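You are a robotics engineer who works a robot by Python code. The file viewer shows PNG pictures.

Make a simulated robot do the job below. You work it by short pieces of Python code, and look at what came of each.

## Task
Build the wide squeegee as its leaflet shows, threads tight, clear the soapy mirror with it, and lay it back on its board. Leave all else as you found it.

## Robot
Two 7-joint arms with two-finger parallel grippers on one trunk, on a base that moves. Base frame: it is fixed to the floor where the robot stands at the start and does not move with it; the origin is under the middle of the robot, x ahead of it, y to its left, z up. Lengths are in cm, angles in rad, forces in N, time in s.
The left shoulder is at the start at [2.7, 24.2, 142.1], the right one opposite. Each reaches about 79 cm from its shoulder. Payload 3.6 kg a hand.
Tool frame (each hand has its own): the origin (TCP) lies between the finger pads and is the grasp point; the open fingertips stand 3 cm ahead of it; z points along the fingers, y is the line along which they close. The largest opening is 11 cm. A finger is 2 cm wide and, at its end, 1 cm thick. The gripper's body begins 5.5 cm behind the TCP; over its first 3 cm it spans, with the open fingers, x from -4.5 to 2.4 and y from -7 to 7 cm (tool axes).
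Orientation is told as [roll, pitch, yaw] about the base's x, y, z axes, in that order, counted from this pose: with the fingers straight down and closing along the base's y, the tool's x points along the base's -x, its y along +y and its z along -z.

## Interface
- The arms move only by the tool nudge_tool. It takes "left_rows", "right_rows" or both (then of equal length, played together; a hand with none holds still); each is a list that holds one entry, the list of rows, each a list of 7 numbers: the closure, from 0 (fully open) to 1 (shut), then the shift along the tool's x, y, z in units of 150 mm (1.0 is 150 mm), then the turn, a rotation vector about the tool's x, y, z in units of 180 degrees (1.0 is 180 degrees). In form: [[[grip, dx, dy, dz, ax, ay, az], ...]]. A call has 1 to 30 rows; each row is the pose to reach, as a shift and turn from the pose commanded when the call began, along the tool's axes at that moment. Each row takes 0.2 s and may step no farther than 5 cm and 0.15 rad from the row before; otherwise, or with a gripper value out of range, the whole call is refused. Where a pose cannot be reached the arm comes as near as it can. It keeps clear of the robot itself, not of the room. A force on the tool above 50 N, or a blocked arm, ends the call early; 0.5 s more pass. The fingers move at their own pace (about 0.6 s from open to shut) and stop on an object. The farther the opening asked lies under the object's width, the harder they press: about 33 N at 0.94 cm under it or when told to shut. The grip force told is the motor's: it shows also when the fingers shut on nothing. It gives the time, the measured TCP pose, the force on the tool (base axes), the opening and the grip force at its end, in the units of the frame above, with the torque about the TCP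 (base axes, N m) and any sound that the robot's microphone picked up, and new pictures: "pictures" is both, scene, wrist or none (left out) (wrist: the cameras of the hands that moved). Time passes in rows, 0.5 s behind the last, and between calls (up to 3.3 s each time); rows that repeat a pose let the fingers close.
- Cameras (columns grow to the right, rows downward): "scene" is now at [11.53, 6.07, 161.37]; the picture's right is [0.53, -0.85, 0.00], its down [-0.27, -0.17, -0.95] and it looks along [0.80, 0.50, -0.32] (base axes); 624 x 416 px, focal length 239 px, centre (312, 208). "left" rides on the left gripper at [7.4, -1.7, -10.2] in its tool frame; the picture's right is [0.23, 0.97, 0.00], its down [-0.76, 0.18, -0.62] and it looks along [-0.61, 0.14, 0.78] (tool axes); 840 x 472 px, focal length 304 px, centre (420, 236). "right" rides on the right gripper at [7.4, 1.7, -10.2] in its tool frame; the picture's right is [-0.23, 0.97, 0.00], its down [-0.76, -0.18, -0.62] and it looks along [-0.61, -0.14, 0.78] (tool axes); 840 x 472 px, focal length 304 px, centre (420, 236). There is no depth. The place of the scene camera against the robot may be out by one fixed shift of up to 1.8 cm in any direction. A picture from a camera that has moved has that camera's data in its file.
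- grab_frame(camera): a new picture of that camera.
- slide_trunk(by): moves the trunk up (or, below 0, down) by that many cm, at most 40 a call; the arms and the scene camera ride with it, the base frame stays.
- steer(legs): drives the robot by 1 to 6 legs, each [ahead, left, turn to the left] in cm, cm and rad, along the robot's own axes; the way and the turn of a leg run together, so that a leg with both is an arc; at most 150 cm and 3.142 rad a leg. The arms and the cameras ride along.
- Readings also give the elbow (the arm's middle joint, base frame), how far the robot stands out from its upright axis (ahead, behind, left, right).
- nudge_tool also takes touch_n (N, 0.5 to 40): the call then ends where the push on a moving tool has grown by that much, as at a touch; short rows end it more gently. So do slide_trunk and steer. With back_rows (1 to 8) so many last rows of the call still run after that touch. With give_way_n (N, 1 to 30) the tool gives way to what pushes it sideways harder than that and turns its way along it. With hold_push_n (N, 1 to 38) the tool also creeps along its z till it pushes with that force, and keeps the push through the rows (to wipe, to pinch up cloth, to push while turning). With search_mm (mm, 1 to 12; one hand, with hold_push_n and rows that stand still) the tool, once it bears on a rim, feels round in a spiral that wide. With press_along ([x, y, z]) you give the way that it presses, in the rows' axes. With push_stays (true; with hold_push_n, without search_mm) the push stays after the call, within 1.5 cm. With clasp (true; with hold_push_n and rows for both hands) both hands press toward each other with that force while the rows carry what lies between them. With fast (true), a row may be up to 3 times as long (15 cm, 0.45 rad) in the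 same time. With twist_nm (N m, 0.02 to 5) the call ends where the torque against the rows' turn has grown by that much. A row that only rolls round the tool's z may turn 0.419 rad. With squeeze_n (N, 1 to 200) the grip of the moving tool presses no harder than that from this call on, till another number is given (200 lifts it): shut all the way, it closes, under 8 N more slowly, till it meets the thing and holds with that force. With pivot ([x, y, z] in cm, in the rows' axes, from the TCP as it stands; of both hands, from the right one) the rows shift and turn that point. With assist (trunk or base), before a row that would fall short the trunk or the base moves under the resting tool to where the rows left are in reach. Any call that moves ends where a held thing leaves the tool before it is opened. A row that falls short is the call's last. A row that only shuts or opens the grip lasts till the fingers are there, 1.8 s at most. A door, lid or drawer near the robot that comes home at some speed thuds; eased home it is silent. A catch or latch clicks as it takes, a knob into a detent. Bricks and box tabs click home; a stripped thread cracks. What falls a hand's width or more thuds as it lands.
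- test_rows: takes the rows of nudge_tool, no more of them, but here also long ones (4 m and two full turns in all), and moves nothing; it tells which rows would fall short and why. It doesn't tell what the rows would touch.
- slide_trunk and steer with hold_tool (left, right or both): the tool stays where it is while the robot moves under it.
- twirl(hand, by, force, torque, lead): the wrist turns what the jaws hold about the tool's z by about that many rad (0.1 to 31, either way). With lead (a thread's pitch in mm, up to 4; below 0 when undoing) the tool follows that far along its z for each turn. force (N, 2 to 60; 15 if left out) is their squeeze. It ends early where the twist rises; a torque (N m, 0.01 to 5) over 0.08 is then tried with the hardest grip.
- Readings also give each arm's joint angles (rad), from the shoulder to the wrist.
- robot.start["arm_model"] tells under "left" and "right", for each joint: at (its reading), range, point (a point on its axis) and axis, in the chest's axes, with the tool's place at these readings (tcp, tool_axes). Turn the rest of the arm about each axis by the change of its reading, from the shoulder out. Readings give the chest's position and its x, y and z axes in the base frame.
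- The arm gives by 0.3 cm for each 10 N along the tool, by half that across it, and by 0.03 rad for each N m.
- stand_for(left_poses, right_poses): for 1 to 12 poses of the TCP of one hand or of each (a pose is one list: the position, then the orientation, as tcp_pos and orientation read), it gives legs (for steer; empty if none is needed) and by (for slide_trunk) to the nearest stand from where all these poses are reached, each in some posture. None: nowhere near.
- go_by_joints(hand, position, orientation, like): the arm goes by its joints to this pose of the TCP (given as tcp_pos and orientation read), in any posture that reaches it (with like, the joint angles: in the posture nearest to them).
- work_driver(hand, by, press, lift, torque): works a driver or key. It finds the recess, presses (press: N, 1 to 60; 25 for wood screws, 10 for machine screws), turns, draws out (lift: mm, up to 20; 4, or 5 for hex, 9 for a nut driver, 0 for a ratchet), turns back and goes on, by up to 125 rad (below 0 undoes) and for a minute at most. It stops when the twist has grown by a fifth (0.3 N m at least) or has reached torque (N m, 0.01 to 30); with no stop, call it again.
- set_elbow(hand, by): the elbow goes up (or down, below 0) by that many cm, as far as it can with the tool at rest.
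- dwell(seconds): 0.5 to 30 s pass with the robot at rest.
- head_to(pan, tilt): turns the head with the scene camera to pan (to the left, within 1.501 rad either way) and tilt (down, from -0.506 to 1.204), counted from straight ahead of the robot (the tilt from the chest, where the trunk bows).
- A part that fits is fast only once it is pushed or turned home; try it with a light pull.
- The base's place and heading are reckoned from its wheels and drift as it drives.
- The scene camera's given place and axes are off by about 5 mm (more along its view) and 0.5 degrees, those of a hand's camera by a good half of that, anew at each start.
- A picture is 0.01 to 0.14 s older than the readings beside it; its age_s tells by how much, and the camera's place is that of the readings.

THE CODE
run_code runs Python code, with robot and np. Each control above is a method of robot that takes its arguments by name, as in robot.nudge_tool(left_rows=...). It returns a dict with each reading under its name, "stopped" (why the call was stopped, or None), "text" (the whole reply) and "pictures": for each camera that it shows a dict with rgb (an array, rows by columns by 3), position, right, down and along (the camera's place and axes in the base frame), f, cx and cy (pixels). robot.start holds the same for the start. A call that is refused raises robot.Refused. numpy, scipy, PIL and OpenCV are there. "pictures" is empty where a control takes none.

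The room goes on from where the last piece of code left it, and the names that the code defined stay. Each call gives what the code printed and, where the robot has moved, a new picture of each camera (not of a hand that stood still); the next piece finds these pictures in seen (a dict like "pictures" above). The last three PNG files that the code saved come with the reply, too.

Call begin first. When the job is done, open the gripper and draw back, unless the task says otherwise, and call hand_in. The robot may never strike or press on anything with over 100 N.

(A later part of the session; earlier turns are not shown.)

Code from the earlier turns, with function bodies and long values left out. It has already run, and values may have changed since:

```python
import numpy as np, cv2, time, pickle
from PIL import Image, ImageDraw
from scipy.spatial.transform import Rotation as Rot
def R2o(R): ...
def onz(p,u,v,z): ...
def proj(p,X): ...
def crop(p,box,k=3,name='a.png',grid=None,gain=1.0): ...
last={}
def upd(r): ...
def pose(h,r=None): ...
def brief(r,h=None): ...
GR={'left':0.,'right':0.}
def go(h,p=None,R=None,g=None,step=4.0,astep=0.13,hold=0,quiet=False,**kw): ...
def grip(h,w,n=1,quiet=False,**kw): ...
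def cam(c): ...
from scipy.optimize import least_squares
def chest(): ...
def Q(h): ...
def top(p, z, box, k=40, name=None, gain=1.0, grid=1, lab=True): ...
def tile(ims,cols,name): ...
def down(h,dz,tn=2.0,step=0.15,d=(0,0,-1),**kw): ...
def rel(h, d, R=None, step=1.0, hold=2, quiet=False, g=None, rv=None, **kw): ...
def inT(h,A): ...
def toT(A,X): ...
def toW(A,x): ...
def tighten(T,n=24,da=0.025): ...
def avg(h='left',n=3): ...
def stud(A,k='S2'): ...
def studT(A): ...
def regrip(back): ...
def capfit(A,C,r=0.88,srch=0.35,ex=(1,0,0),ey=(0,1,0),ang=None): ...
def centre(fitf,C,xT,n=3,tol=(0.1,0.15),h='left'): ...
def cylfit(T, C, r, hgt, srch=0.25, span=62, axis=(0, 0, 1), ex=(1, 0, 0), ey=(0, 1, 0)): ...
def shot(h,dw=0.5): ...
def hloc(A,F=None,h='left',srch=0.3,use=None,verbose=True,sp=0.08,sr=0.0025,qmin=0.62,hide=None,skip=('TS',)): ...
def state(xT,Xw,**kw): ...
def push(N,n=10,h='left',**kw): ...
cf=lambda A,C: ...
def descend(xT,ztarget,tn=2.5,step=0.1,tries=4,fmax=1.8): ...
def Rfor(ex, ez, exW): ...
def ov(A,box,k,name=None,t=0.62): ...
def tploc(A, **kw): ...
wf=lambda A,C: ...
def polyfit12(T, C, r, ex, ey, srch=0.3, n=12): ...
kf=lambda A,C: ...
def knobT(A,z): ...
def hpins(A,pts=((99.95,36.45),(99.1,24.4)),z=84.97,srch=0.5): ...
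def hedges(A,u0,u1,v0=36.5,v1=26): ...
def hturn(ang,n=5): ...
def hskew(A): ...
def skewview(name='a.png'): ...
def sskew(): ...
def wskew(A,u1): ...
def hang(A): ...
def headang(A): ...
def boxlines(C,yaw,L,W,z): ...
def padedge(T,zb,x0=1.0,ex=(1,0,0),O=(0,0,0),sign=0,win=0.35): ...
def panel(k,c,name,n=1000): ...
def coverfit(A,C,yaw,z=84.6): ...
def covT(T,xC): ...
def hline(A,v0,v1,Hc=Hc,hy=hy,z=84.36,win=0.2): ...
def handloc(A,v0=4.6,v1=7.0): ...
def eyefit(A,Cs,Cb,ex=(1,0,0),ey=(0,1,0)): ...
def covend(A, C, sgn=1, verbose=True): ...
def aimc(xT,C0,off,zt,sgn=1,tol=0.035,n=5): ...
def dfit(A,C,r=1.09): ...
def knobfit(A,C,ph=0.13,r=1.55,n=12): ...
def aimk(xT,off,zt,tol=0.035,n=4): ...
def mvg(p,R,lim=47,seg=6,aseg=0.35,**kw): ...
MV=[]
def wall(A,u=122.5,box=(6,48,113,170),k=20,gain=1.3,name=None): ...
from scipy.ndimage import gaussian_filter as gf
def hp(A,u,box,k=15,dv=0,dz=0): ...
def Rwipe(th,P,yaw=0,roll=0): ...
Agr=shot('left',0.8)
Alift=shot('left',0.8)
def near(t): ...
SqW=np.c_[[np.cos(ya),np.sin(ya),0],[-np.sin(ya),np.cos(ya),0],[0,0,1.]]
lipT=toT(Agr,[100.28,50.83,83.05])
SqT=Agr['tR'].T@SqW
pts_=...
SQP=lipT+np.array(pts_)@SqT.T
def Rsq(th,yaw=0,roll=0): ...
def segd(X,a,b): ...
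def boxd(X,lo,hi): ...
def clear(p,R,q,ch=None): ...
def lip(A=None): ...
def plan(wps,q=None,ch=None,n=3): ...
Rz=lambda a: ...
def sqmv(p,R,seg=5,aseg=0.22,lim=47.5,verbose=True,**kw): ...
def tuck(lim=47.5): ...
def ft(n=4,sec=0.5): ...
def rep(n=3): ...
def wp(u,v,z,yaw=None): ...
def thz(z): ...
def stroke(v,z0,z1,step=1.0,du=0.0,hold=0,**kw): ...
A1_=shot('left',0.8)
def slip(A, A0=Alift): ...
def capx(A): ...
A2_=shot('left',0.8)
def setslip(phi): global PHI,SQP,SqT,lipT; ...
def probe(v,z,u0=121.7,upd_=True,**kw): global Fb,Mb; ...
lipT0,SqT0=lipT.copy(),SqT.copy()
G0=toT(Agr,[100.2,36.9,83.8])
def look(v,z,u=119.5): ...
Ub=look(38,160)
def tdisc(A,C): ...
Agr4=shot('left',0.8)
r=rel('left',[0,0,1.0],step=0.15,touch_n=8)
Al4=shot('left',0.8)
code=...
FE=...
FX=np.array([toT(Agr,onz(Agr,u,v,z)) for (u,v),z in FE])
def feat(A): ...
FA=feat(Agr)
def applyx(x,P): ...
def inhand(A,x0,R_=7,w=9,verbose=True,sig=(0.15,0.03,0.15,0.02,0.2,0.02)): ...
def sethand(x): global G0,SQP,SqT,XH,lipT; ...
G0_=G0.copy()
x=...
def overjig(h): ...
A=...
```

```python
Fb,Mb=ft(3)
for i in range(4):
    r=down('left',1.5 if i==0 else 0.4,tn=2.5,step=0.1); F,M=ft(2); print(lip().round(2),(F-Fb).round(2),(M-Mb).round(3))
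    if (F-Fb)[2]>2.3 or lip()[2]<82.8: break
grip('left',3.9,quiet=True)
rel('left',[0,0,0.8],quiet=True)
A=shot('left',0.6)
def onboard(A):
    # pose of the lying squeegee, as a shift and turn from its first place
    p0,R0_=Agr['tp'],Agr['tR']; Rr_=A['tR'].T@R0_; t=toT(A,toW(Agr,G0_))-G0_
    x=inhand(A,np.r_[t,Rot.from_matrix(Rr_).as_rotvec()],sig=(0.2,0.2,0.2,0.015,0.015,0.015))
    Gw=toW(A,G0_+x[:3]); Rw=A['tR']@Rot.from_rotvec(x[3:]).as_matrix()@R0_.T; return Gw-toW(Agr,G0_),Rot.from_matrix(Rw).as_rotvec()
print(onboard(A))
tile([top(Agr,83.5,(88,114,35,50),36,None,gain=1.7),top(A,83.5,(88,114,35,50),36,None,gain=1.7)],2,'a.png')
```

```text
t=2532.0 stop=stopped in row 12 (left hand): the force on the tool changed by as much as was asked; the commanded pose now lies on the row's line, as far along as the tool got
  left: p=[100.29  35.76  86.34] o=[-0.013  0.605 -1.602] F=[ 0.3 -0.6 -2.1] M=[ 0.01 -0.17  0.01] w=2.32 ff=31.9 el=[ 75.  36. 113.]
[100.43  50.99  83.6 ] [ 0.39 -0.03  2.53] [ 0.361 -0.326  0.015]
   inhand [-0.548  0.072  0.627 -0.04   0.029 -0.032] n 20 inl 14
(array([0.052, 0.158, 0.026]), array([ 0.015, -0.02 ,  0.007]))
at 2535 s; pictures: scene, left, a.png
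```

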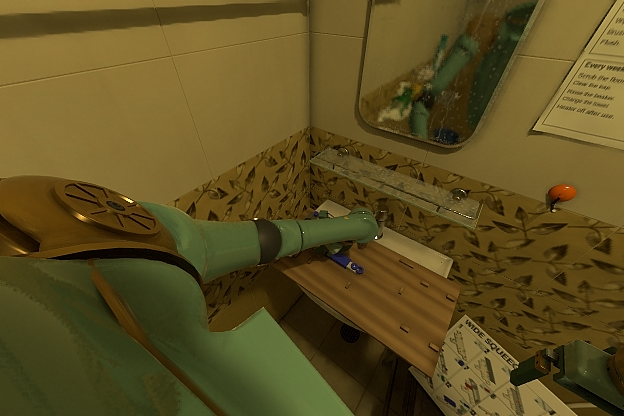

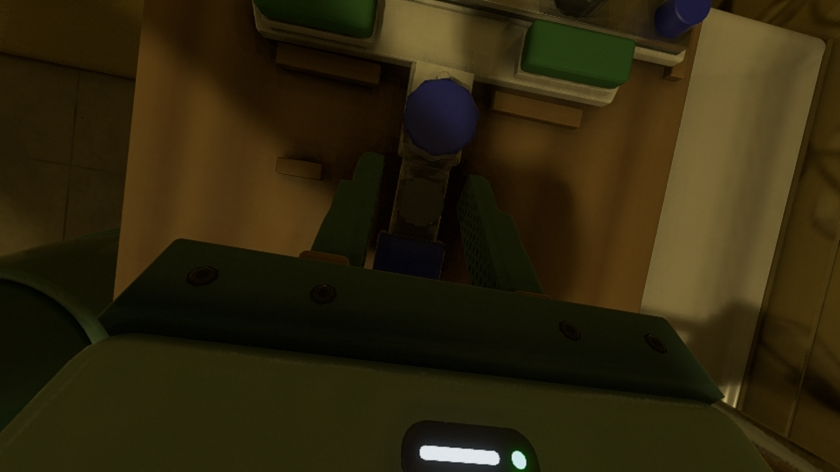

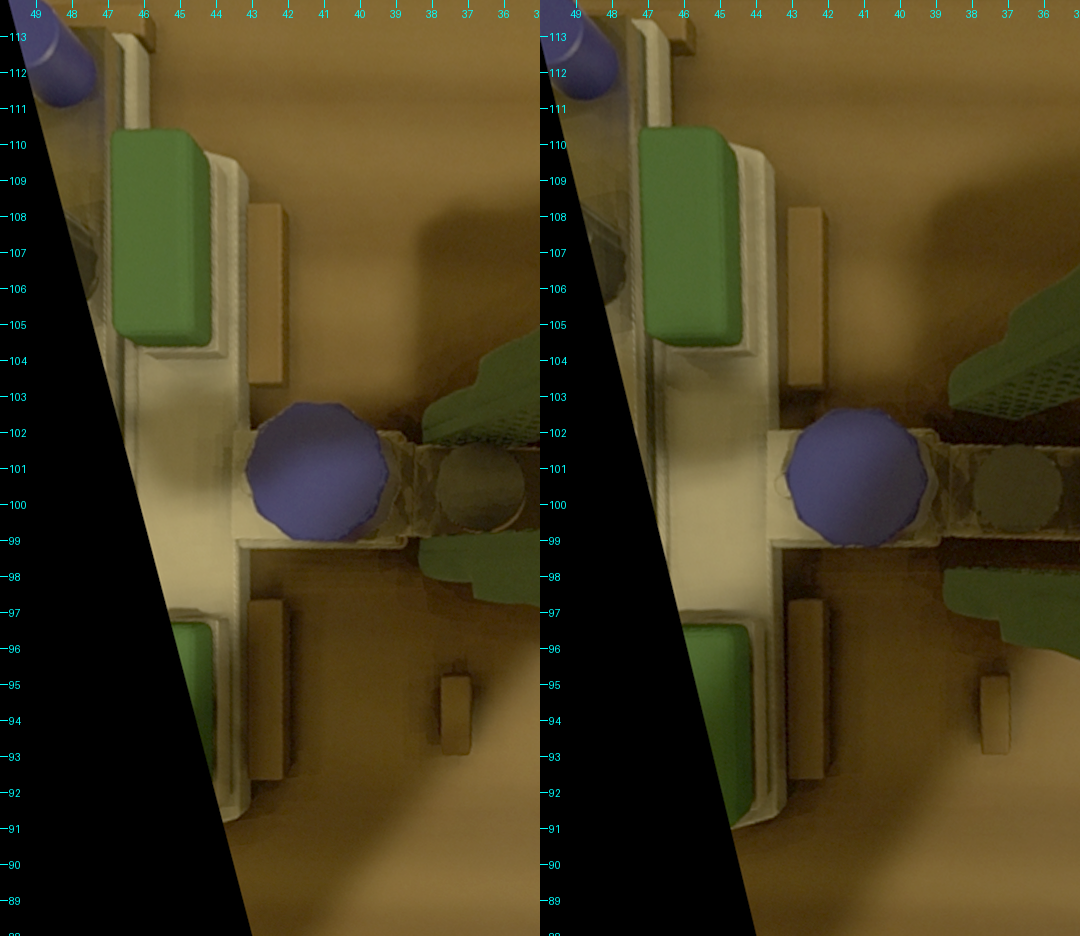

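```python
import re
src={}
for i in range(1,33):
    t=open(f'h{i}.py').read()
    parts=re.split(r'(?m)^(?=def |[A-Za-z_])',t)
    for p_ in parts:
        m=re.match(r'def (\w+)',p_)
        if m: src[m.group(1)]=(i,p_)
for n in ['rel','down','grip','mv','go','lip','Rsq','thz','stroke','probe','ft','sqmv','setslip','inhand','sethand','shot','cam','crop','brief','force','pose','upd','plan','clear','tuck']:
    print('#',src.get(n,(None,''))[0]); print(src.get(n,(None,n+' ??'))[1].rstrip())
```

```text
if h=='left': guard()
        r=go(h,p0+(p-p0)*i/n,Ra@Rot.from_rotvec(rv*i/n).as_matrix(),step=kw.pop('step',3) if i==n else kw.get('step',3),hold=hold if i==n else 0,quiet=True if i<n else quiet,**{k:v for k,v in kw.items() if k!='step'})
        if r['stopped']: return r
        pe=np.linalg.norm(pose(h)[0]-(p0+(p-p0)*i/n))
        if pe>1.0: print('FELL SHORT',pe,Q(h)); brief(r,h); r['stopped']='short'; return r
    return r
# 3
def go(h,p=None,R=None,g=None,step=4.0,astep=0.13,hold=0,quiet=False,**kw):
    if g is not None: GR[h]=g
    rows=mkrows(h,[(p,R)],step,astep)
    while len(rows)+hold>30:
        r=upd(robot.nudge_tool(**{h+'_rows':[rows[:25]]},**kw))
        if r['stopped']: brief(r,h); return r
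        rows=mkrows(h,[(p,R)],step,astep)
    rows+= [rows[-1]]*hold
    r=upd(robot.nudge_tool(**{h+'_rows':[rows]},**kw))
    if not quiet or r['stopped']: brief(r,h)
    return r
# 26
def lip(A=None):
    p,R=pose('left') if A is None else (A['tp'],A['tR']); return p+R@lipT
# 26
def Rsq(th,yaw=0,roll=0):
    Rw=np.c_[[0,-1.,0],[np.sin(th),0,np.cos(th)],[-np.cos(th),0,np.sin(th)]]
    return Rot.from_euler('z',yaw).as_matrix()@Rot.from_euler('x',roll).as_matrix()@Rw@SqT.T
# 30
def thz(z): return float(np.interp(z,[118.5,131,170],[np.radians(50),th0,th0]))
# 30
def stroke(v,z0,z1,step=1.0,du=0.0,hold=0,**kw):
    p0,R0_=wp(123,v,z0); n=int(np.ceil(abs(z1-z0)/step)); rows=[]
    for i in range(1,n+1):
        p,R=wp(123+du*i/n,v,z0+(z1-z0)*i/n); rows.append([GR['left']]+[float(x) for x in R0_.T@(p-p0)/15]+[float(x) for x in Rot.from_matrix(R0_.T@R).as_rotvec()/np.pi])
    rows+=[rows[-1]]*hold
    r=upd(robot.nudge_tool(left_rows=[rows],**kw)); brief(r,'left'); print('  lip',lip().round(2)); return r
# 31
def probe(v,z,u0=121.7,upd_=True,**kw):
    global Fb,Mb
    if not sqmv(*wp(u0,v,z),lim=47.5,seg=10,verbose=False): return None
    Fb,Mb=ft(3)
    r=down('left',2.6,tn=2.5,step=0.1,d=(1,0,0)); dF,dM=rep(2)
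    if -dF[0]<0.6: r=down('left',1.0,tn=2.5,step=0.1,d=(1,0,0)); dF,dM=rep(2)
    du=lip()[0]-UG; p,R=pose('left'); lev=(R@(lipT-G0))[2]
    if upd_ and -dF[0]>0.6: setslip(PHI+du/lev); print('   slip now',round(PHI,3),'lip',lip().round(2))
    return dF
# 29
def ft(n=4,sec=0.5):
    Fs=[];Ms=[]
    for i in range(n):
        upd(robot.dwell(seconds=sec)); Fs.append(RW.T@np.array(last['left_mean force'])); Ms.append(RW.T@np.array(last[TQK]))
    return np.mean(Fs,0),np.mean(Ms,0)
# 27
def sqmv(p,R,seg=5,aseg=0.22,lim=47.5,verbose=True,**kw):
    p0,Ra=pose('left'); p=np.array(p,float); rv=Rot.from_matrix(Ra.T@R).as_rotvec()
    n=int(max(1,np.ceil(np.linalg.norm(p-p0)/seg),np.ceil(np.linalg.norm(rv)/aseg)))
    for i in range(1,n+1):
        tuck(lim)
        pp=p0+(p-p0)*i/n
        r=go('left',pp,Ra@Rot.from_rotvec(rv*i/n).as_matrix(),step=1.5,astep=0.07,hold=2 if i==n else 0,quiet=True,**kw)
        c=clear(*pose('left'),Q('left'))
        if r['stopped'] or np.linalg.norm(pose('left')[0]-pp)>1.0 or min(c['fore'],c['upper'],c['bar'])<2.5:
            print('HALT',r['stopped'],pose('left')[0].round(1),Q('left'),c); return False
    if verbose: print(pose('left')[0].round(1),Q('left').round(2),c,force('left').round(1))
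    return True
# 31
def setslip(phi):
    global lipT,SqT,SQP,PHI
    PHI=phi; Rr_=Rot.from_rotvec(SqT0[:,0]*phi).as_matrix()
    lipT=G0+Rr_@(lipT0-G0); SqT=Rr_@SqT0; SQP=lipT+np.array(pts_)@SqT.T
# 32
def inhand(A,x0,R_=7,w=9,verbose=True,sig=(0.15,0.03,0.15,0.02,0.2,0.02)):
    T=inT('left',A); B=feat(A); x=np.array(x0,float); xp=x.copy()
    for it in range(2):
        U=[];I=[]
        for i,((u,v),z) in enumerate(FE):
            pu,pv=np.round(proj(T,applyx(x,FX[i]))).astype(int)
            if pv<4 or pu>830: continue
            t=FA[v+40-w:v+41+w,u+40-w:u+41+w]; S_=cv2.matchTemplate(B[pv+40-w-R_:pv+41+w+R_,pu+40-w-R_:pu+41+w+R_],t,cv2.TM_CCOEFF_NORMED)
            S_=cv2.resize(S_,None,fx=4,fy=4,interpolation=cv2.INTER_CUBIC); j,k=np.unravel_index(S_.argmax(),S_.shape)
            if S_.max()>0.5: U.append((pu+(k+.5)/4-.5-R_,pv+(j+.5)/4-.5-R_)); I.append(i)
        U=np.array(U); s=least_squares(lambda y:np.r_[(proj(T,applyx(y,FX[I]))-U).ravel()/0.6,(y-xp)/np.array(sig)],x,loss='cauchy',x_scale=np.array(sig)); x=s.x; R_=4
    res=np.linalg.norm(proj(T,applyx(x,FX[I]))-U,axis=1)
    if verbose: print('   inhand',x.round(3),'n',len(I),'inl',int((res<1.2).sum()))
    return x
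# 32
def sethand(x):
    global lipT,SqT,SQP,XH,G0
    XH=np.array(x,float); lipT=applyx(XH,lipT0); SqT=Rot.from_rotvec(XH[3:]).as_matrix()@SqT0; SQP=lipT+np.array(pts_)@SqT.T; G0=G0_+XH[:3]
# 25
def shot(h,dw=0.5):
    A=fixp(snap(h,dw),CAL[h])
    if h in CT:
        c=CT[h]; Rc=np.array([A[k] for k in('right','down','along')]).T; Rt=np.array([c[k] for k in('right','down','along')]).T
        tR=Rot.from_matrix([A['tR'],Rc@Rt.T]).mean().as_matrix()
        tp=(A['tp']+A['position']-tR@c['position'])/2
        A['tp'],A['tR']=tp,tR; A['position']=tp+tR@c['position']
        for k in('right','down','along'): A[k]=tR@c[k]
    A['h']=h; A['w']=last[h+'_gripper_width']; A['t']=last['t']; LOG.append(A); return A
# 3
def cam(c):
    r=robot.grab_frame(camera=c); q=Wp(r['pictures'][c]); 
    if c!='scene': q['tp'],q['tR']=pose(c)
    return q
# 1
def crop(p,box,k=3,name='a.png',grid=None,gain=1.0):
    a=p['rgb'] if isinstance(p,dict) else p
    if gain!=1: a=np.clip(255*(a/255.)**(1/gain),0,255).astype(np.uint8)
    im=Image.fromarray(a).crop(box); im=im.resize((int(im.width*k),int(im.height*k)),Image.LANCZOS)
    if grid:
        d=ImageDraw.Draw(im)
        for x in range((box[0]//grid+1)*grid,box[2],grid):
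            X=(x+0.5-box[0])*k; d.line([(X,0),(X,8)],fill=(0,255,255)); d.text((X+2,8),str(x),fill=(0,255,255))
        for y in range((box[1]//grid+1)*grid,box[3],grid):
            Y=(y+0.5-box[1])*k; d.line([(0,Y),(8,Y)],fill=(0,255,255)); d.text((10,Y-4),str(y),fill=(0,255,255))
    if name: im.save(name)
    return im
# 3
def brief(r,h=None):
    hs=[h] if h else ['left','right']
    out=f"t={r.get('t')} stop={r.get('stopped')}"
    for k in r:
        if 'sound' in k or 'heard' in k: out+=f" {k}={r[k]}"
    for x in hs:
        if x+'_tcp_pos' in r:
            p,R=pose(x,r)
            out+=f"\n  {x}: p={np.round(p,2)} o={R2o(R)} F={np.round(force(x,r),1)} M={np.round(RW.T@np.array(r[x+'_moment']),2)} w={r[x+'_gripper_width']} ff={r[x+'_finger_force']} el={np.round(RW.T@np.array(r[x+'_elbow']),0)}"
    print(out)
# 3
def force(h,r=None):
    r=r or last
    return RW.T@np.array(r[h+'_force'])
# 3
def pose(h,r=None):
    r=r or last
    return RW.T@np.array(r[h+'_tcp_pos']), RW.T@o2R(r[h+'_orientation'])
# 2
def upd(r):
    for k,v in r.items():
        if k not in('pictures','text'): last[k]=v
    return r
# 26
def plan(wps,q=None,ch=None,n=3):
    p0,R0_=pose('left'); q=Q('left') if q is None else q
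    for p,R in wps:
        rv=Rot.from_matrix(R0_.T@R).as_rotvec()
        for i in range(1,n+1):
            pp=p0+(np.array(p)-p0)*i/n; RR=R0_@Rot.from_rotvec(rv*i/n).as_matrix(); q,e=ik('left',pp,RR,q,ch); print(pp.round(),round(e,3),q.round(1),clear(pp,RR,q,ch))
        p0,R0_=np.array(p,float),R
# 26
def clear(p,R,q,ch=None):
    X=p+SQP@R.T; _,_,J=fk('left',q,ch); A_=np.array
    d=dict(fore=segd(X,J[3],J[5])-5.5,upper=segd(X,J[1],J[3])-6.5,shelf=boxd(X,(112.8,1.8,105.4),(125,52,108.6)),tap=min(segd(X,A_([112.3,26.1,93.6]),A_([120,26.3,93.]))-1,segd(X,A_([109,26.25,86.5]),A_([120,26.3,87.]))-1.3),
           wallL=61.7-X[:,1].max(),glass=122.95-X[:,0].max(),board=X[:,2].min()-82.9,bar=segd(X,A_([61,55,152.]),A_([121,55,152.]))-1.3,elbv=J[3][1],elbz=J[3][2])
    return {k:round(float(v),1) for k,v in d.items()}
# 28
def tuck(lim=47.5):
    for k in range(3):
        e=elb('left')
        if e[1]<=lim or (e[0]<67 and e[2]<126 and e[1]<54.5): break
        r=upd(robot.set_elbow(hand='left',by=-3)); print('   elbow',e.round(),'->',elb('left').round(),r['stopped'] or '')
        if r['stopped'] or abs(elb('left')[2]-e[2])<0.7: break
at 2535 s; pictures: none, as the robot has not moved
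```

```python
for n in ['rel','down','grip','push']:
    print('#',src.get(n,(None,''))[0]); print(src.get(n,(None,n+' ??'))[1].rstrip())
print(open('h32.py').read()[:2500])
print(lipT0,SqT0.round(3),G0_,SqW.round(3),lipT,XH)
print(Agr['tp'],R2o(Agr['tR']))
A=shot('left'); Image.fromarray(A['rgb']).save('a.png'); print(onboard(A)); print(pose('left')[0],R2o(pose('left')[1]),GR)
Image.fromarray(Agr['rgb']).save('b.png')
```

```text
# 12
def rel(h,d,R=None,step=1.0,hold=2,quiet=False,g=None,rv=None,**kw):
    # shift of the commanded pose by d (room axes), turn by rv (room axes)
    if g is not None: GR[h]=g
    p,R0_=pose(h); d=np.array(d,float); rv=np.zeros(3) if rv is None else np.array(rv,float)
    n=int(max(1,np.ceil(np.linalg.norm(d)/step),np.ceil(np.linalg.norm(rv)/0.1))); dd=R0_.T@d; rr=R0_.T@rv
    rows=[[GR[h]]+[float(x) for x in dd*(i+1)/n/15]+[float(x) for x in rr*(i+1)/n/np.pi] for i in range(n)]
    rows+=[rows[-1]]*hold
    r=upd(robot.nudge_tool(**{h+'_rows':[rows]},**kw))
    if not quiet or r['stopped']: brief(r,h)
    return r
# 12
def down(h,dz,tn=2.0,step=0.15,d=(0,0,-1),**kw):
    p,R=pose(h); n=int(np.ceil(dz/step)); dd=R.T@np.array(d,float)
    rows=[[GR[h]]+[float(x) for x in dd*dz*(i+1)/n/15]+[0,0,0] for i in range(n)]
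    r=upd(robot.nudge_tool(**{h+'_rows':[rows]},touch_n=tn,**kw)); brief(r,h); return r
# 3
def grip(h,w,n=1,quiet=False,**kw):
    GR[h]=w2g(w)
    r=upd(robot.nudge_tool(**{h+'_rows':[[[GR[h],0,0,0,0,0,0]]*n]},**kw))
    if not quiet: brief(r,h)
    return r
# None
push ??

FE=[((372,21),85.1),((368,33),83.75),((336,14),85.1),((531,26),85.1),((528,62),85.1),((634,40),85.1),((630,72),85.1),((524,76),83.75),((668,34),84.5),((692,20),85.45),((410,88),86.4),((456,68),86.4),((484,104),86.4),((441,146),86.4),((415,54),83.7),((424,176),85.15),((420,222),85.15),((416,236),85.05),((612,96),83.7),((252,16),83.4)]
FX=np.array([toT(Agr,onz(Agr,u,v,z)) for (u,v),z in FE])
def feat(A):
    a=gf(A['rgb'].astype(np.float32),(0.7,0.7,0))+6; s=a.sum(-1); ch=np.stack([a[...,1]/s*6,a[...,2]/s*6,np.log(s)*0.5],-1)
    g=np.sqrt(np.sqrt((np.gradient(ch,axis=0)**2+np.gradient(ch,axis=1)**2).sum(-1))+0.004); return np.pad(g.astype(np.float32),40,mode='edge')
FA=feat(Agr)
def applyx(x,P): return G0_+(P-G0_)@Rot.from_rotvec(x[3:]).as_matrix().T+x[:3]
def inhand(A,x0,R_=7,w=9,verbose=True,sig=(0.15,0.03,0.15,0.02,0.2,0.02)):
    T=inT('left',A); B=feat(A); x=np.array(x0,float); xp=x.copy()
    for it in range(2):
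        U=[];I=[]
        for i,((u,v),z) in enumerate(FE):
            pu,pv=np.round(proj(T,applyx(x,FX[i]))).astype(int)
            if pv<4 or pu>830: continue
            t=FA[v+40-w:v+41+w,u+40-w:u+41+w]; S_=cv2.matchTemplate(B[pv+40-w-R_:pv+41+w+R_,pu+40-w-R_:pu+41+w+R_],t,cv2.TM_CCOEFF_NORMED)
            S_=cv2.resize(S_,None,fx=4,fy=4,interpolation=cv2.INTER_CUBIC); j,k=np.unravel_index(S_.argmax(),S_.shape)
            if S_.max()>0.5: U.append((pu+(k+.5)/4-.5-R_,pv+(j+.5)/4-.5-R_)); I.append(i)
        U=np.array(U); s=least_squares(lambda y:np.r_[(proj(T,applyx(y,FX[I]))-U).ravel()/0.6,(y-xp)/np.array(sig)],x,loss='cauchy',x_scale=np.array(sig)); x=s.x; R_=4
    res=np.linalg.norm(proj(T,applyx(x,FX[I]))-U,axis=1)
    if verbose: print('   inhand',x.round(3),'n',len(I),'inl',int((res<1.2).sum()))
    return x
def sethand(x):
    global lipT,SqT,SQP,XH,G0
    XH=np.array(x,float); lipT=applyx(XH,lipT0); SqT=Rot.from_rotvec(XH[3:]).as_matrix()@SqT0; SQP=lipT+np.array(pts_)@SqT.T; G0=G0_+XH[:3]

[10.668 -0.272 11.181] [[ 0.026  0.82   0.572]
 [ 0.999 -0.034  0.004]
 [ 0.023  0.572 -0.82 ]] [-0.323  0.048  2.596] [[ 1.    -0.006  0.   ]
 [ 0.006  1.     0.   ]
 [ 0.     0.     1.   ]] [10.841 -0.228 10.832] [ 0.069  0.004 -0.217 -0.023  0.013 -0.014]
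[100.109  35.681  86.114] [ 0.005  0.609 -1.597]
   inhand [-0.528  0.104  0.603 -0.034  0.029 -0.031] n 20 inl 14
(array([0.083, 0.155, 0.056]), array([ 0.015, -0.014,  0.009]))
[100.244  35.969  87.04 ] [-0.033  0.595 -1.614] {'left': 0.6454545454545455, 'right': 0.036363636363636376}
at 2535 s; pictures: scene, a.png, b.png
```

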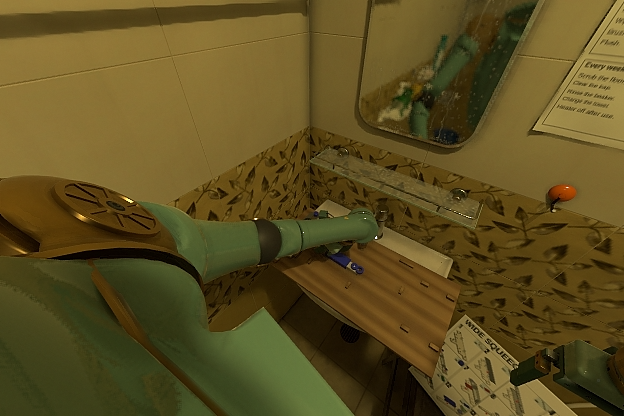

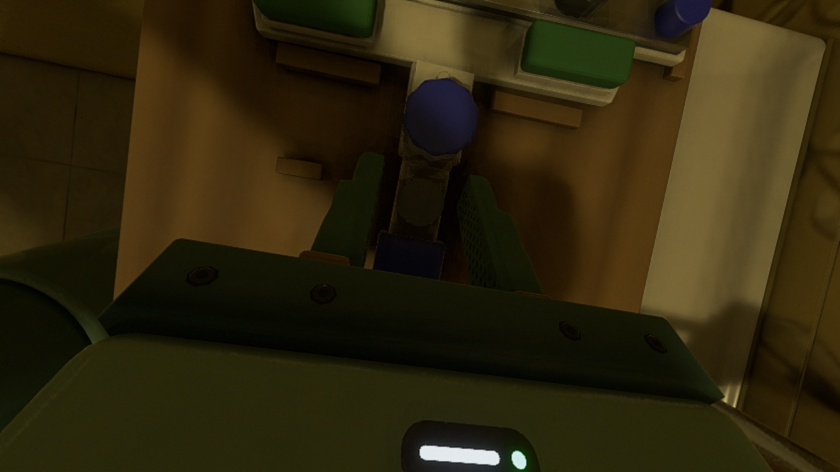

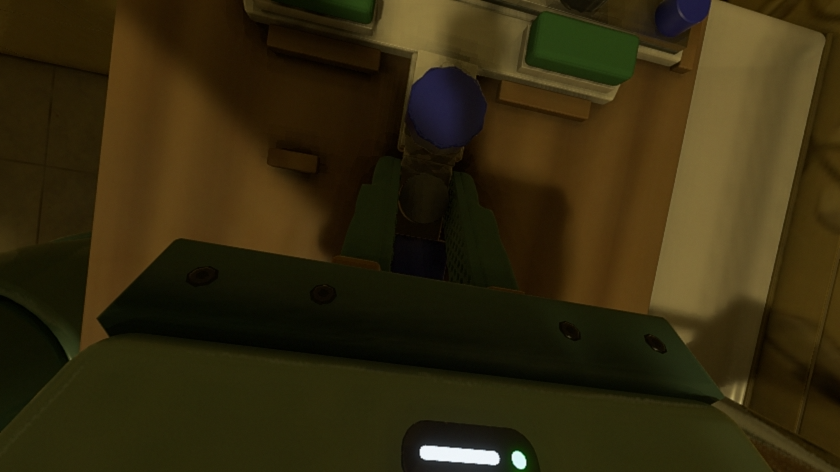

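```python
Rg=Agr['tR']; pg=Agr['tp']+np.array([0.05,0.15,0])
r=go('left',pg+[0,0,0.7],Rg,step=0.5,hold=3)
r=down('left',1.4,tn=2.5,step=0.1)
r=rel('left',(0,0,0.12),hold=3)
A=shot('left'); Image.fromarray(A['rgb']).save('a.png'); print(A['tp'],R2o(A['tR']),toW(A,[0,.08,3])); print(onboard(A))
```

```text
t=2536.3 stop=None
  left: p=[100.1   35.87  86.9 ] o=[ 0.007  0.611 -1.6  ] F=[-1.9 -0.4  0.4] M=[-0.02 -0.    0.02] w=3.92 ff=0.1 el=[ 75.  36. 112.]
t=2539.0 stop=stopped in row 11 (left hand): the force on the tool changed by as much as was asked; the commanded pose now lies on the row's line, as far along as the tool got
  left: p=[100.1   35.95  85.94] o=[ 0.005  0.61  -1.6  ] F=[ 0.5 -0.1  1.4] M=[ 0.    0.03 -0.04] w=3.92 ff=0.1 el=[ 75.  36. 112.]
t=2539.8 stop=None
  left: p=[100.11  35.78  86.11] o=[ 0.008  0.61  -1.6  ] F=[0.4 1.  1. ] M=[ 0.01 -0.03 -0.01] w=3.92 ff=0.0 el=[ 75.  36. 112.]
[100.08   35.778  86.025] [ 0.007  0.609 -1.601] [100.233  37.491  83.566]
   inhand [ 0.09   0.113 -0.167 -0.011  0.014 -0.021] n 20 inl 18
(array([0.093, 0.071, 0.101]), array([ 0.013, -0.024,  0.005]))
at 2540 s; pictures: scene, left, a.png
```

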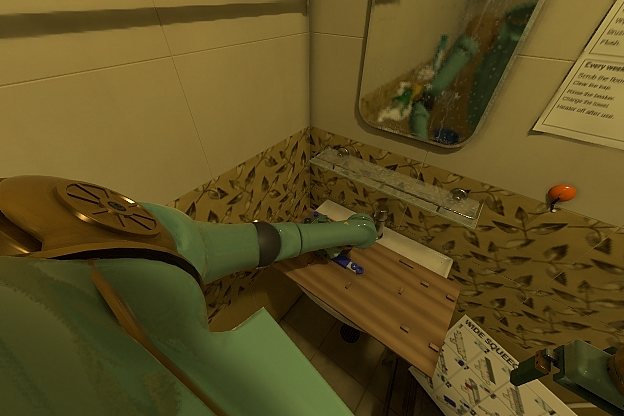

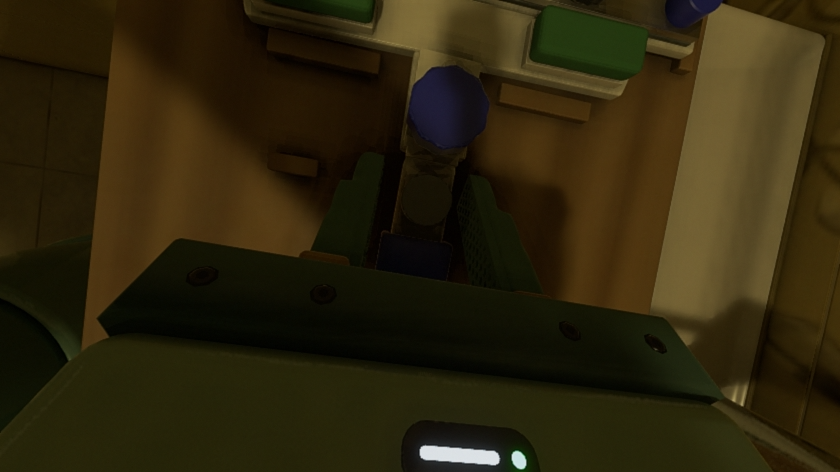

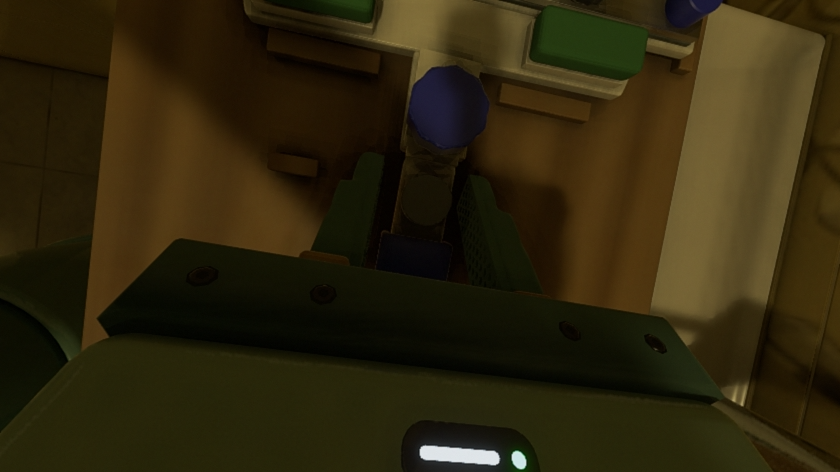

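```python
r=rel('left',(0.08,0,0),hold=2,quiet=True)
r=grip('left',0,n=3,squeeze_n=12)
r=grip('left',0,n=4,squeeze_n=200)
F,M=ft(2); print(F.round(2),M.round(3))
A=shot('left'); Image.fromarray(A['rgb']).save('a.png'); x=inhand(A,[0]*6); print(onboard(A))
```

```text
t=2543.1 stop=None
  left: p=[100.19  35.77  85.94] o=[ 0.005  0.609 -1.598] F=[ 0.1 -0.6 -0.8] M=[ 0.   -0.05  0.01] w=2.36 ff=9.8 el=[ 75.  36. 112.]
t=2544.0 stop=None
  left: p=[100.16  35.69  85.93] o=[ 0.005  0.612 -1.601] F=[ 0.2 -0.8  0.2] M=[ 0.01 -0.03  0.  ] w=2.32 ff=32.9 el=[ 75.  36. 112.]
[ 0.31 -0.3   0.04] [-0.026 -0.027  0.   ]
   inhand [ 0.105  0.012 -0.17  -0.013  0.013 -0.02 ] n 20 inl 18
   inhand [ 0.108  0.014 -0.178 -0.012  0.012 -0.021] n 20 inl 18
(array([0.016, 0.042, 0.077]), array([ 0.01 , -0.022,  0.007]))
at 2546 s; pictures: scene, left, a.png
```

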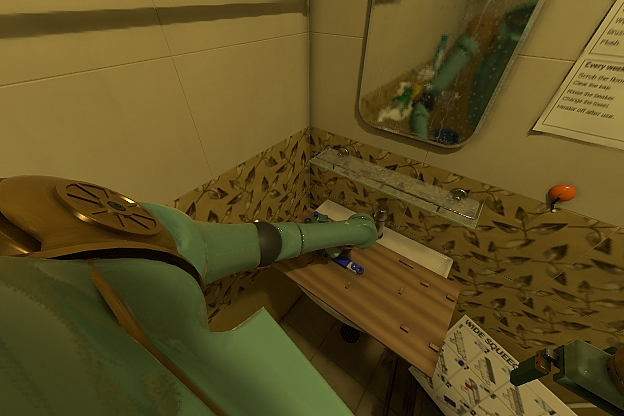

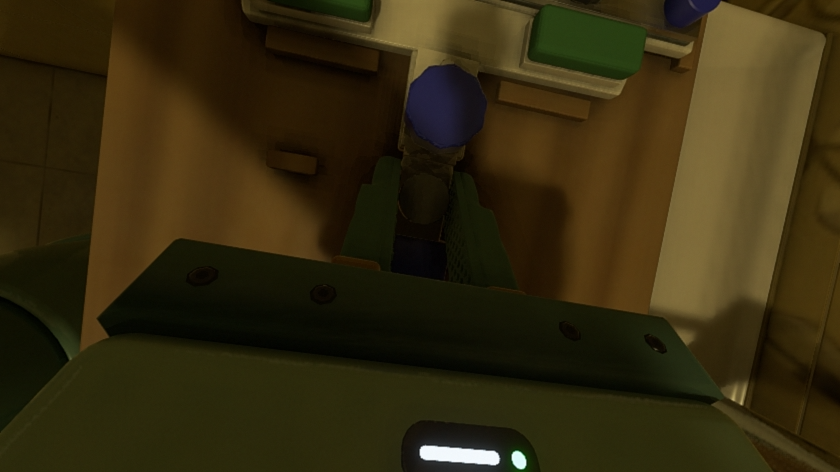

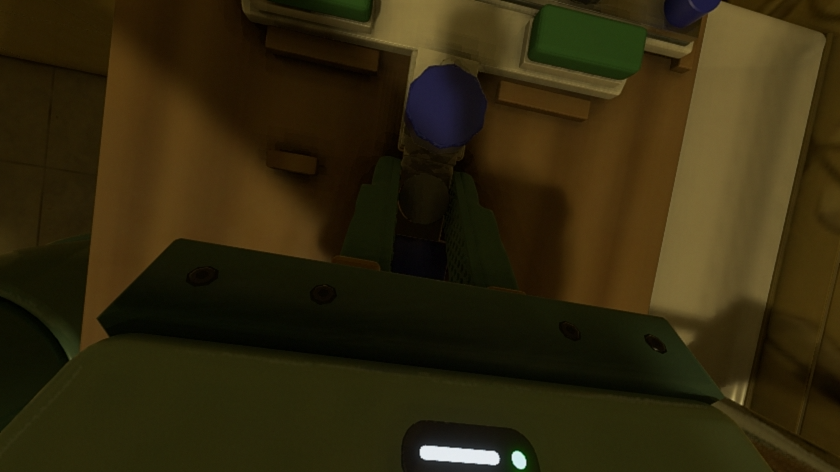

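```python
r=rel('left',(0,0,1.0),step=0.25,hold=2)
r=rel('left',(0,0,2.0),step=0.5,hold=2)
A=shot('left'); Image.fromarray(A['rgb']).save('a.png'); x=inhand(A,x); sethand(x); print(lip(), (pose('left')[1]@SqT).round(3))
F,M=ft(2); print(F.round(2),M.round(3))
```

```text
t=2547.0 stop=None
  left: p=[100.07  35.73  87.07] o=[ 0.006  0.609 -1.596] F=[-0.6 -0.1 -3.2] M=[-0.18  0.   -0.02] w=2.32 ff=32.1 el=[ 75.  36. 112.]
t=2548.3 stop=None
  left: p=[100.33  35.7   89.07] o=[ 0.005  0.611 -1.598] F=[ 0.7 -0.1 -3.2] M=[-0.24 -0.02 -0.01] w=2.32 ff=32.8 el=[ 74.  37. 112.]
   inhand [ 0.109  0.004 -0.181 -0.013  0.01  -0.019] n 19 inl 16
[100.449  50.827  86.332] [[ 1.    -0.012 -0.024]
 [ 0.012  1.    -0.008]
 [ 0.024  0.008  1.   ]]
[ 0.01  0.03 -3.36] [-0.211 -0.021  0.   ]
at 2550 s; pictures: scene, left, a.png
```

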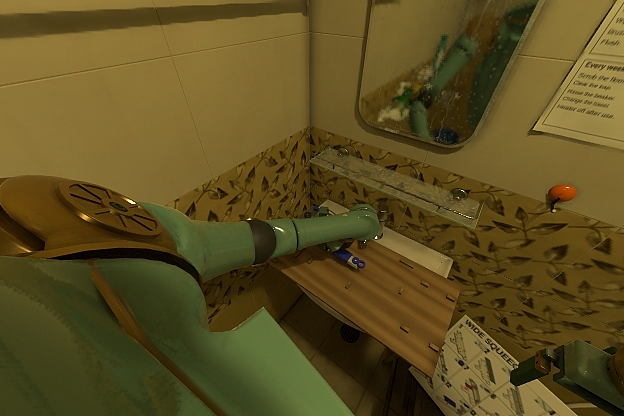

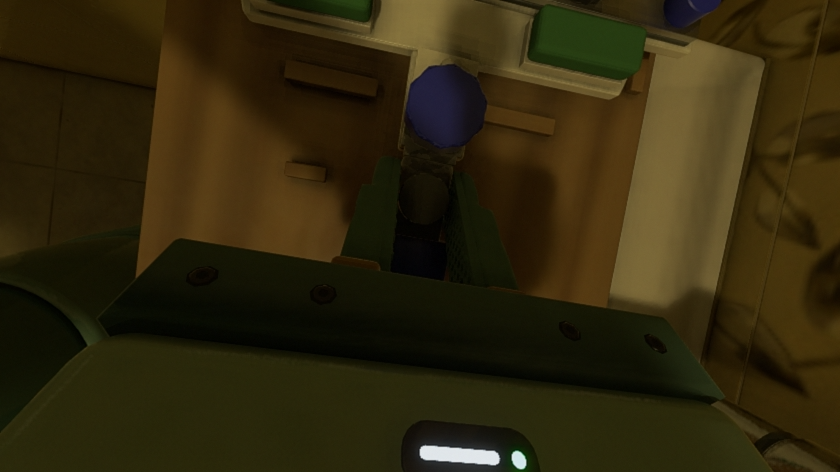

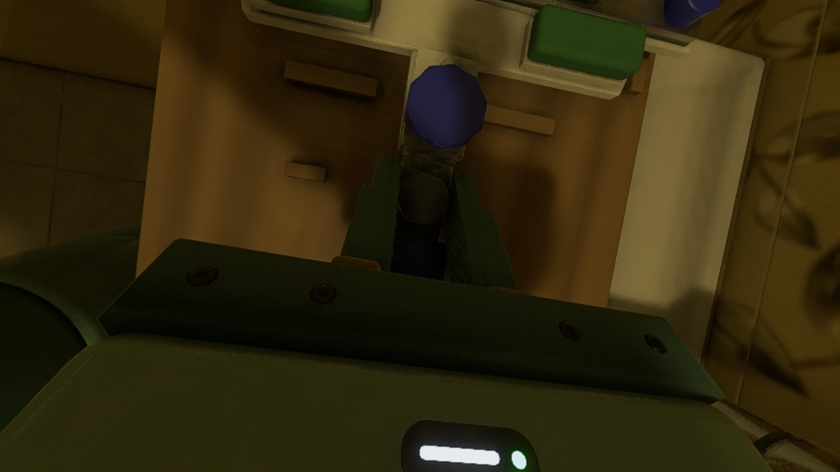

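```python
print(chest()[0] if isinstance(chest(),tuple) else chest())
r=rel('left',(0,0,2.0),step=0.5,hold=1,quiet=True)
r=upd(robot.slide_trunk(by=6,hold_tool='left')); brief(r,'left'); print(chest())
Rh=SqW@SqT.T
th0=np.radians(43)
WPS=[([96,31,96],Rh),([90,27,100],Rz(-0.8)@Rh),([90,26,104],Rsq(1.57)),([93,24,114],Rsq(1.5)),([100,25,123],Rsq(1.1)),wp(118,30,146)]
plan(WPS,n=2)
```

```text
[ 49.563   3.895 135.22 ]
t=2552.7 stop=None
  left: p=[100.29  35.76  90.94] o=[ 0.007  0.608 -1.598] F=[ 0.2 -0.8 -3. ] M=[-0.24  0.02 -0.02] w=2.32 ff=33.1 el=[ 75.  35. 119.]
(array([ 48.905,   4.134, 141.1  ]), array([[ 0.988,  0.152,  0.021],
       [-0.152,  0.988, -0.003],
       [-0.021, -0.   ,  1.   ]]))
[98. 33. 93.] 0.0 [ 0.6  0.4 -0.8  1.1  0.9 -2.1 -0.3] {'fore': 10.8, 'upper': 21.5, 'shelf': 11.6, 'tap': 8.5, 'wallL': 13.1, 'glass': 12.2, 'board': 7.5, 'bar': 57.3, 'elbv': 35.8, 'elbz': 117.5}
[96. 31. 96.] 0.0 [ 0.5  0.4 -0.7  1.3  1.  -2.3 -0.2] {'fore': 10.8, 'upper': 17.4, 'shelf': 10.0, 'tap': 11.6, 'wallL': 15.5, 'glass': 14.4, 'board': 10.1, 'bar': 55.4, 'elbv': 35.8, 'elbz': 116.3}
[93. 29. 98.] 0.0 [ 0.4  0.6 -0.8  1.7  0.9 -2.3 -0.4] {'fore': 10.8, 'upper': 18.2, 'shelf': 7.8, 'tap': 7.6, 'wallL': 14.1, 'glass': 12.5, 'board': 12.1, 'bar': 53.2, 'elbv': 40.2, 'elbz': 116.3}
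[ 90.  27. 100.] 0.0 [ 0.4  0.7 -0.9  2.   0.9 -2.1 -0.6] {'fore': 10.8, 'upper': 21.3, 'shelf': 6.9, 'tap': 4.1, 'wallL': 15.4, 'glass': 13.3, 'board': 14.1, 'bar': 51.4, 'elbv': 44.5, 'elbz': 118.1}
[ 90.  26. 102.] 0.0 [ 0.4  0.9 -1.1  2.1  0.8 -1.8 -1. ] {'fore': 10.8, 'upper': 27.5, 'shelf': 6.8, 'tap': 6.7, 'wallL': 18.2, 'glass': 14.2, 'board': 16.1, 'bar': 49.9, 'elbv': 48.6, 'elbz': 122.0}
[ 90.  26. 104.] 0.0 [ 0.5  1.1 -1.1  2.2  0.7 -1.5 -1.4] {'fore': 10.8, 'upper': 27.2, 'shelf': 8.8, 'tap': 9.4, 'wallL': 23.5, 'glass': 17.8, 'board': 18.1, 'bar': 49.2, 'elbv': 51.9, 'elbz': 126.2}
[ 92.  25. 109.] 0.0 [ 0.6  1.1 -1.1  2.3  0.8 -1.6 -1.4] {'fore': 10.8, 'upper': 25.2, 'shelf': 6.1, 'tap': 13.2, 'wallL': 24.5, 'glass': 16.2, 'board': 22.6, 'bar': 44.5, 'elbv': 51.7, 'elbz': 127.2}
[ 93.  24. 114.] 0.0 [ 0.7  1.  -1.   2.3  1.  -1.7 -1.3] {'fore': 10.8, 'upper': 23.1, 'shelf': 5.8, 'tap': 18.0, 'wallL': 25.5, 'glass': 14.7, 'board': 27.1, 'bar': 40.0, 'elbv': 51.1, 'elbz': 128.1}
[ 96.  24. 118.] 0.0 [ 0.7  1.1 -1.   2.3  0.8 -1.7 -1.4] {'fore': 10.8, 'upper': 24.0, 'shelf': 11.0, 'tap': 24.2, 'wallL': 25.0, 'glass': 11.1, 'board': 28.8, 'bar': 33.6, 'elbv': 51.4, 'elbz': 128.9}
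[100.  25. 123.] 0.0 [ 0.8  1.1 -1.   2.3  0.7 -1.6 -1.4] {'fore': 10.8, 'upper': 25.4, 'shelf': 15.6, 'tap': 27.8, 'wallL': 24.5, 'glass': 8.2, 'board': 30.7, 'bar': 27.7, 'elbv': 51.4, 'elbz': 129.5}
[103.  28. 130.] 0.0 [ 0.8  1.1 -0.9  2.3  0.6 -1.5 -1.5] {'fore': 10.8, 'upper': 26.3, 'shelf': 20.1, 'tap': 30.7, 'wallL': 21.9, 'glass': 6.3, 'board': 35.8, 'bar': 19.4, 'elbv': 52.8, 'elbz': 132.1}
[106.  30. 137.] 0.0 [ 0.9  1.2 -0.8  2.2  0.5 -1.3 -1.6] {'fore': 10.8, 'upper': 27.7, 'shelf': 21.6, 'tap': 32.8, 'wallL': 19.3, 'glass': 4.9, 'board': 41.2, 'bar': 12.4, 'elbv': 53.6, 'elbz': 134.0}
at 2553 s; pictures: scene, right, left
```

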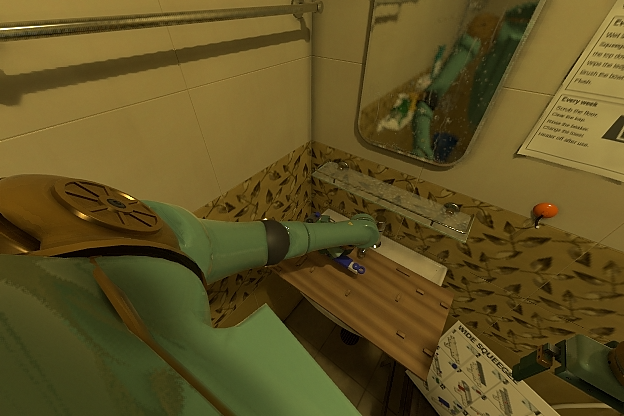

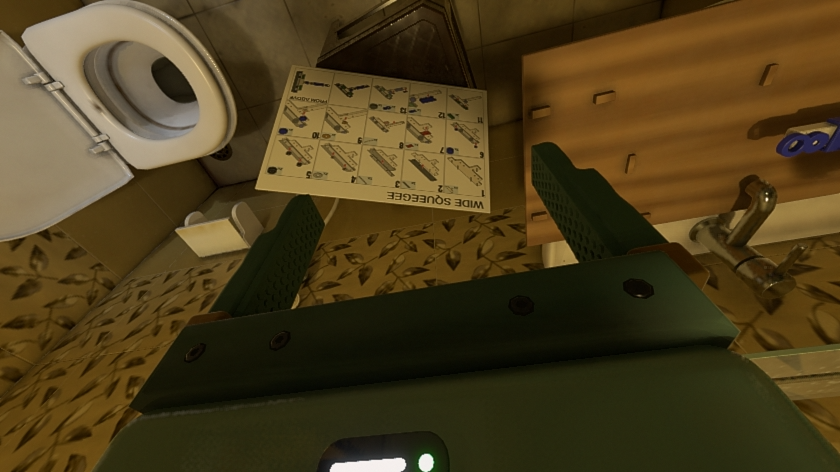

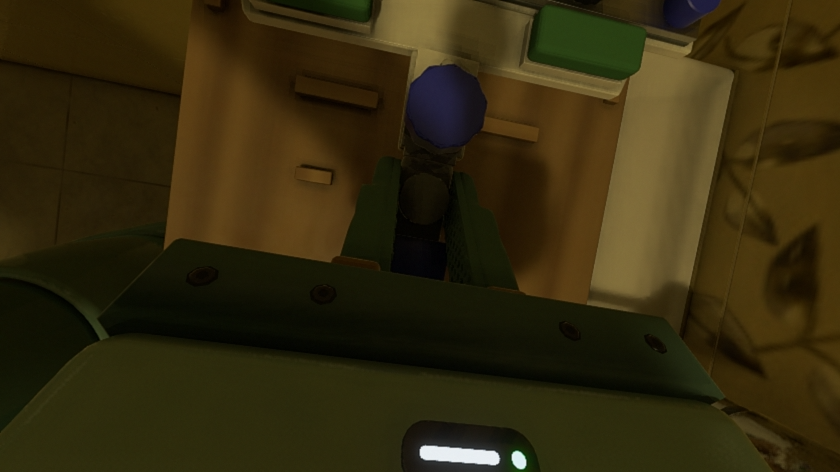

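```python
WPS[-1]=wp(118,26.3,146)
for i,(p,R) in enumerate(WPS):
    ok=sqmv(p,R,lim=52 if i<5 else 47.5)
    if not ok: break
A=shot('left'); x=inhand(A,x); print(lip(),last['left_gripper_width'])
r=upd(robot.head_to(pan=.47,tilt=.3))
```

```text
[96.2 30.8 96. ] [ 0.52  0.4  -0.68  1.3   0.97 -2.34 -0.17] {'fore': 10.9, 'upper': 17.3, 'shelf': 10.0, 'tap': 11.5, 'wallL': 15.7, 'glass': 14.2, 'board': 10.1, 'bar': 55.4, 'elbv': 35.5, 'elbz': 116.2} [ 0.2 -0.3 -3.2]
[ 90.  27. 100.] [ 0.37  0.71 -0.93  1.96  0.86 -2.15 -0.61] {'fore': 10.9, 'upper': 21.3, 'shelf': 6.8, 'tap': 4.2, 'wallL': 15.5, 'glass': 13.3, 'board': 14.1, 'bar': 51.4, 'elbv': 44.5, 'elbz': 118.0} [ 0.1  0.1 -3.5]
[ 89.9  26.1 104. ] [ 0.49  1.06 -1.12  2.2   0.69 -1.46 -1.4 ] {'fore': 10.9, 'upper': 27.1, 'shelf': 8.8, 'tap': 9.5, 'wallL': 23.5, 'glass': 17.8, 'board': 18.1, 'bar': 49.3, 'elbv': 52.0, 'elbz': 126.1} [ 0.   0.4 -3. ]
[ 93.   23.9 113.8] [ 0.68  1.03 -1.02  2.31  0.99 -1.76 -1.36] {'fore': 10.9, 'upper': 22.9, 'shelf': 5.6, 'tap': 17.8, 'wallL': 25.7, 'glass': 14.6, 'board': 26.9, 'bar': 40.2, 'elbv': 50.9, 'elbz': 127.6} [-0.2 -0.9 -3.8]
[100.1  25.  122.8] [ 0.75  1.05 -0.95  2.29  0.66 -1.6  -1.44] {'fore': 11.0, 'upper': 25.4, 'shelf': 15.5, 'tap': 27.6, 'wallL': 24.6, 'glass': 8.1, 'board': 30.6, 'bar': 27.8, 'elbv': 51.3, 'elbz': 129.2} [-0.6  0.  -3.2]
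   elbow [ 71.  51. 129.] -> [ 71.  51. 127.] 
   elbow [ 71.  51. 127.] -> [ 69.  49. 124.] 
   elbow [ 69.  49. 124.] -> [ 68.  47. 120.] 
[105.6  26.4 136.9] [ 0.64  0.78 -0.41  2.21  0.51 -1.51 -1.9 ] {'fore': 10.9, 'upper': 23.0, 'shelf': 21.6, 'tap': 32.8, 'wallL': 23.0, 'glass': 4.8, 'board': 41.2, 'bar': 15.9, 'elbv': 46.4, 'elbz': 124.0} [ 0.5  0.1 -4.1]
   inhand [ 0.117  0.026 -0.189 -0.005  0.004 -0.02 ] n 18 inl 11
[118.056  26.289 145.902] 2.32
at 2578 s; pictures: scene, left
```

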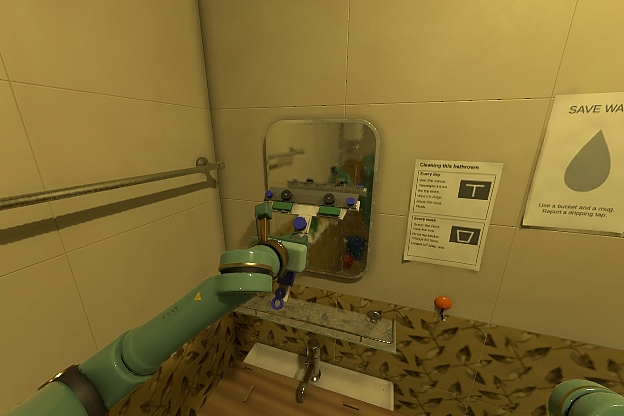

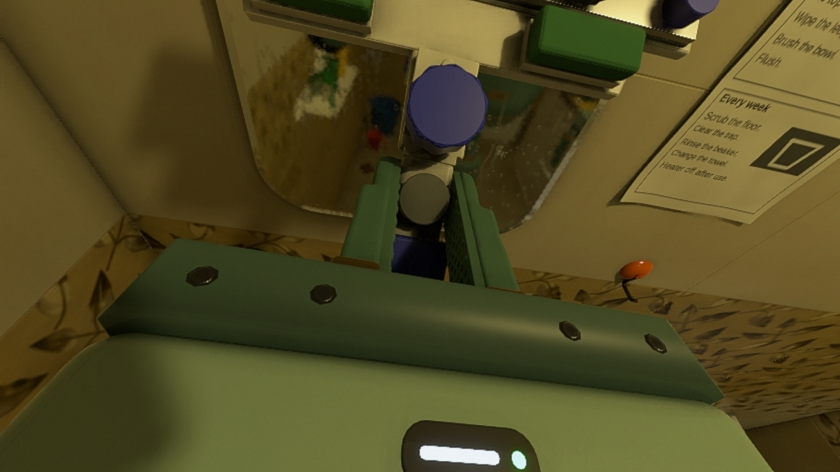

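```python
print(len(MV),[ (a['tp'].round(), ) for a in MV])
A=look(18.6,163); wall(A,122.95,(8,44,135,166),k=26,name='a.png'); Image.fromarray(A['rgb']).save('b.png')
S=cam('scene'); crop(S,(240,100,400,290),5,name='c.png')
print(Q('left'),clear(*pose('left'),Q('left')))
```

```text
6 [(array([102.,  27., 127.]),), (array([106.,  27., 141.]),), (array([106.,  27., 156.]),), (array([108.,  27., 168.]),), (array([114.,  19., 165.]),), (array([115.,  19., 158.]),)]
[ 1.216  0.405 -0.473  1.967  0.799 -2.032 -1.925] {'fore': 6.9, 'upper': 15.1, 'shelf': 35.4, 'tap': 48.8, 'wallL': 30.8, 'glass': 3.6, 'board': 58.3, 'bar': 24.0, 'elbv': 34.4, 'elbz': 133.0}
at 2583 s; pictures: scene, left, a.png, b.png, c.png
```

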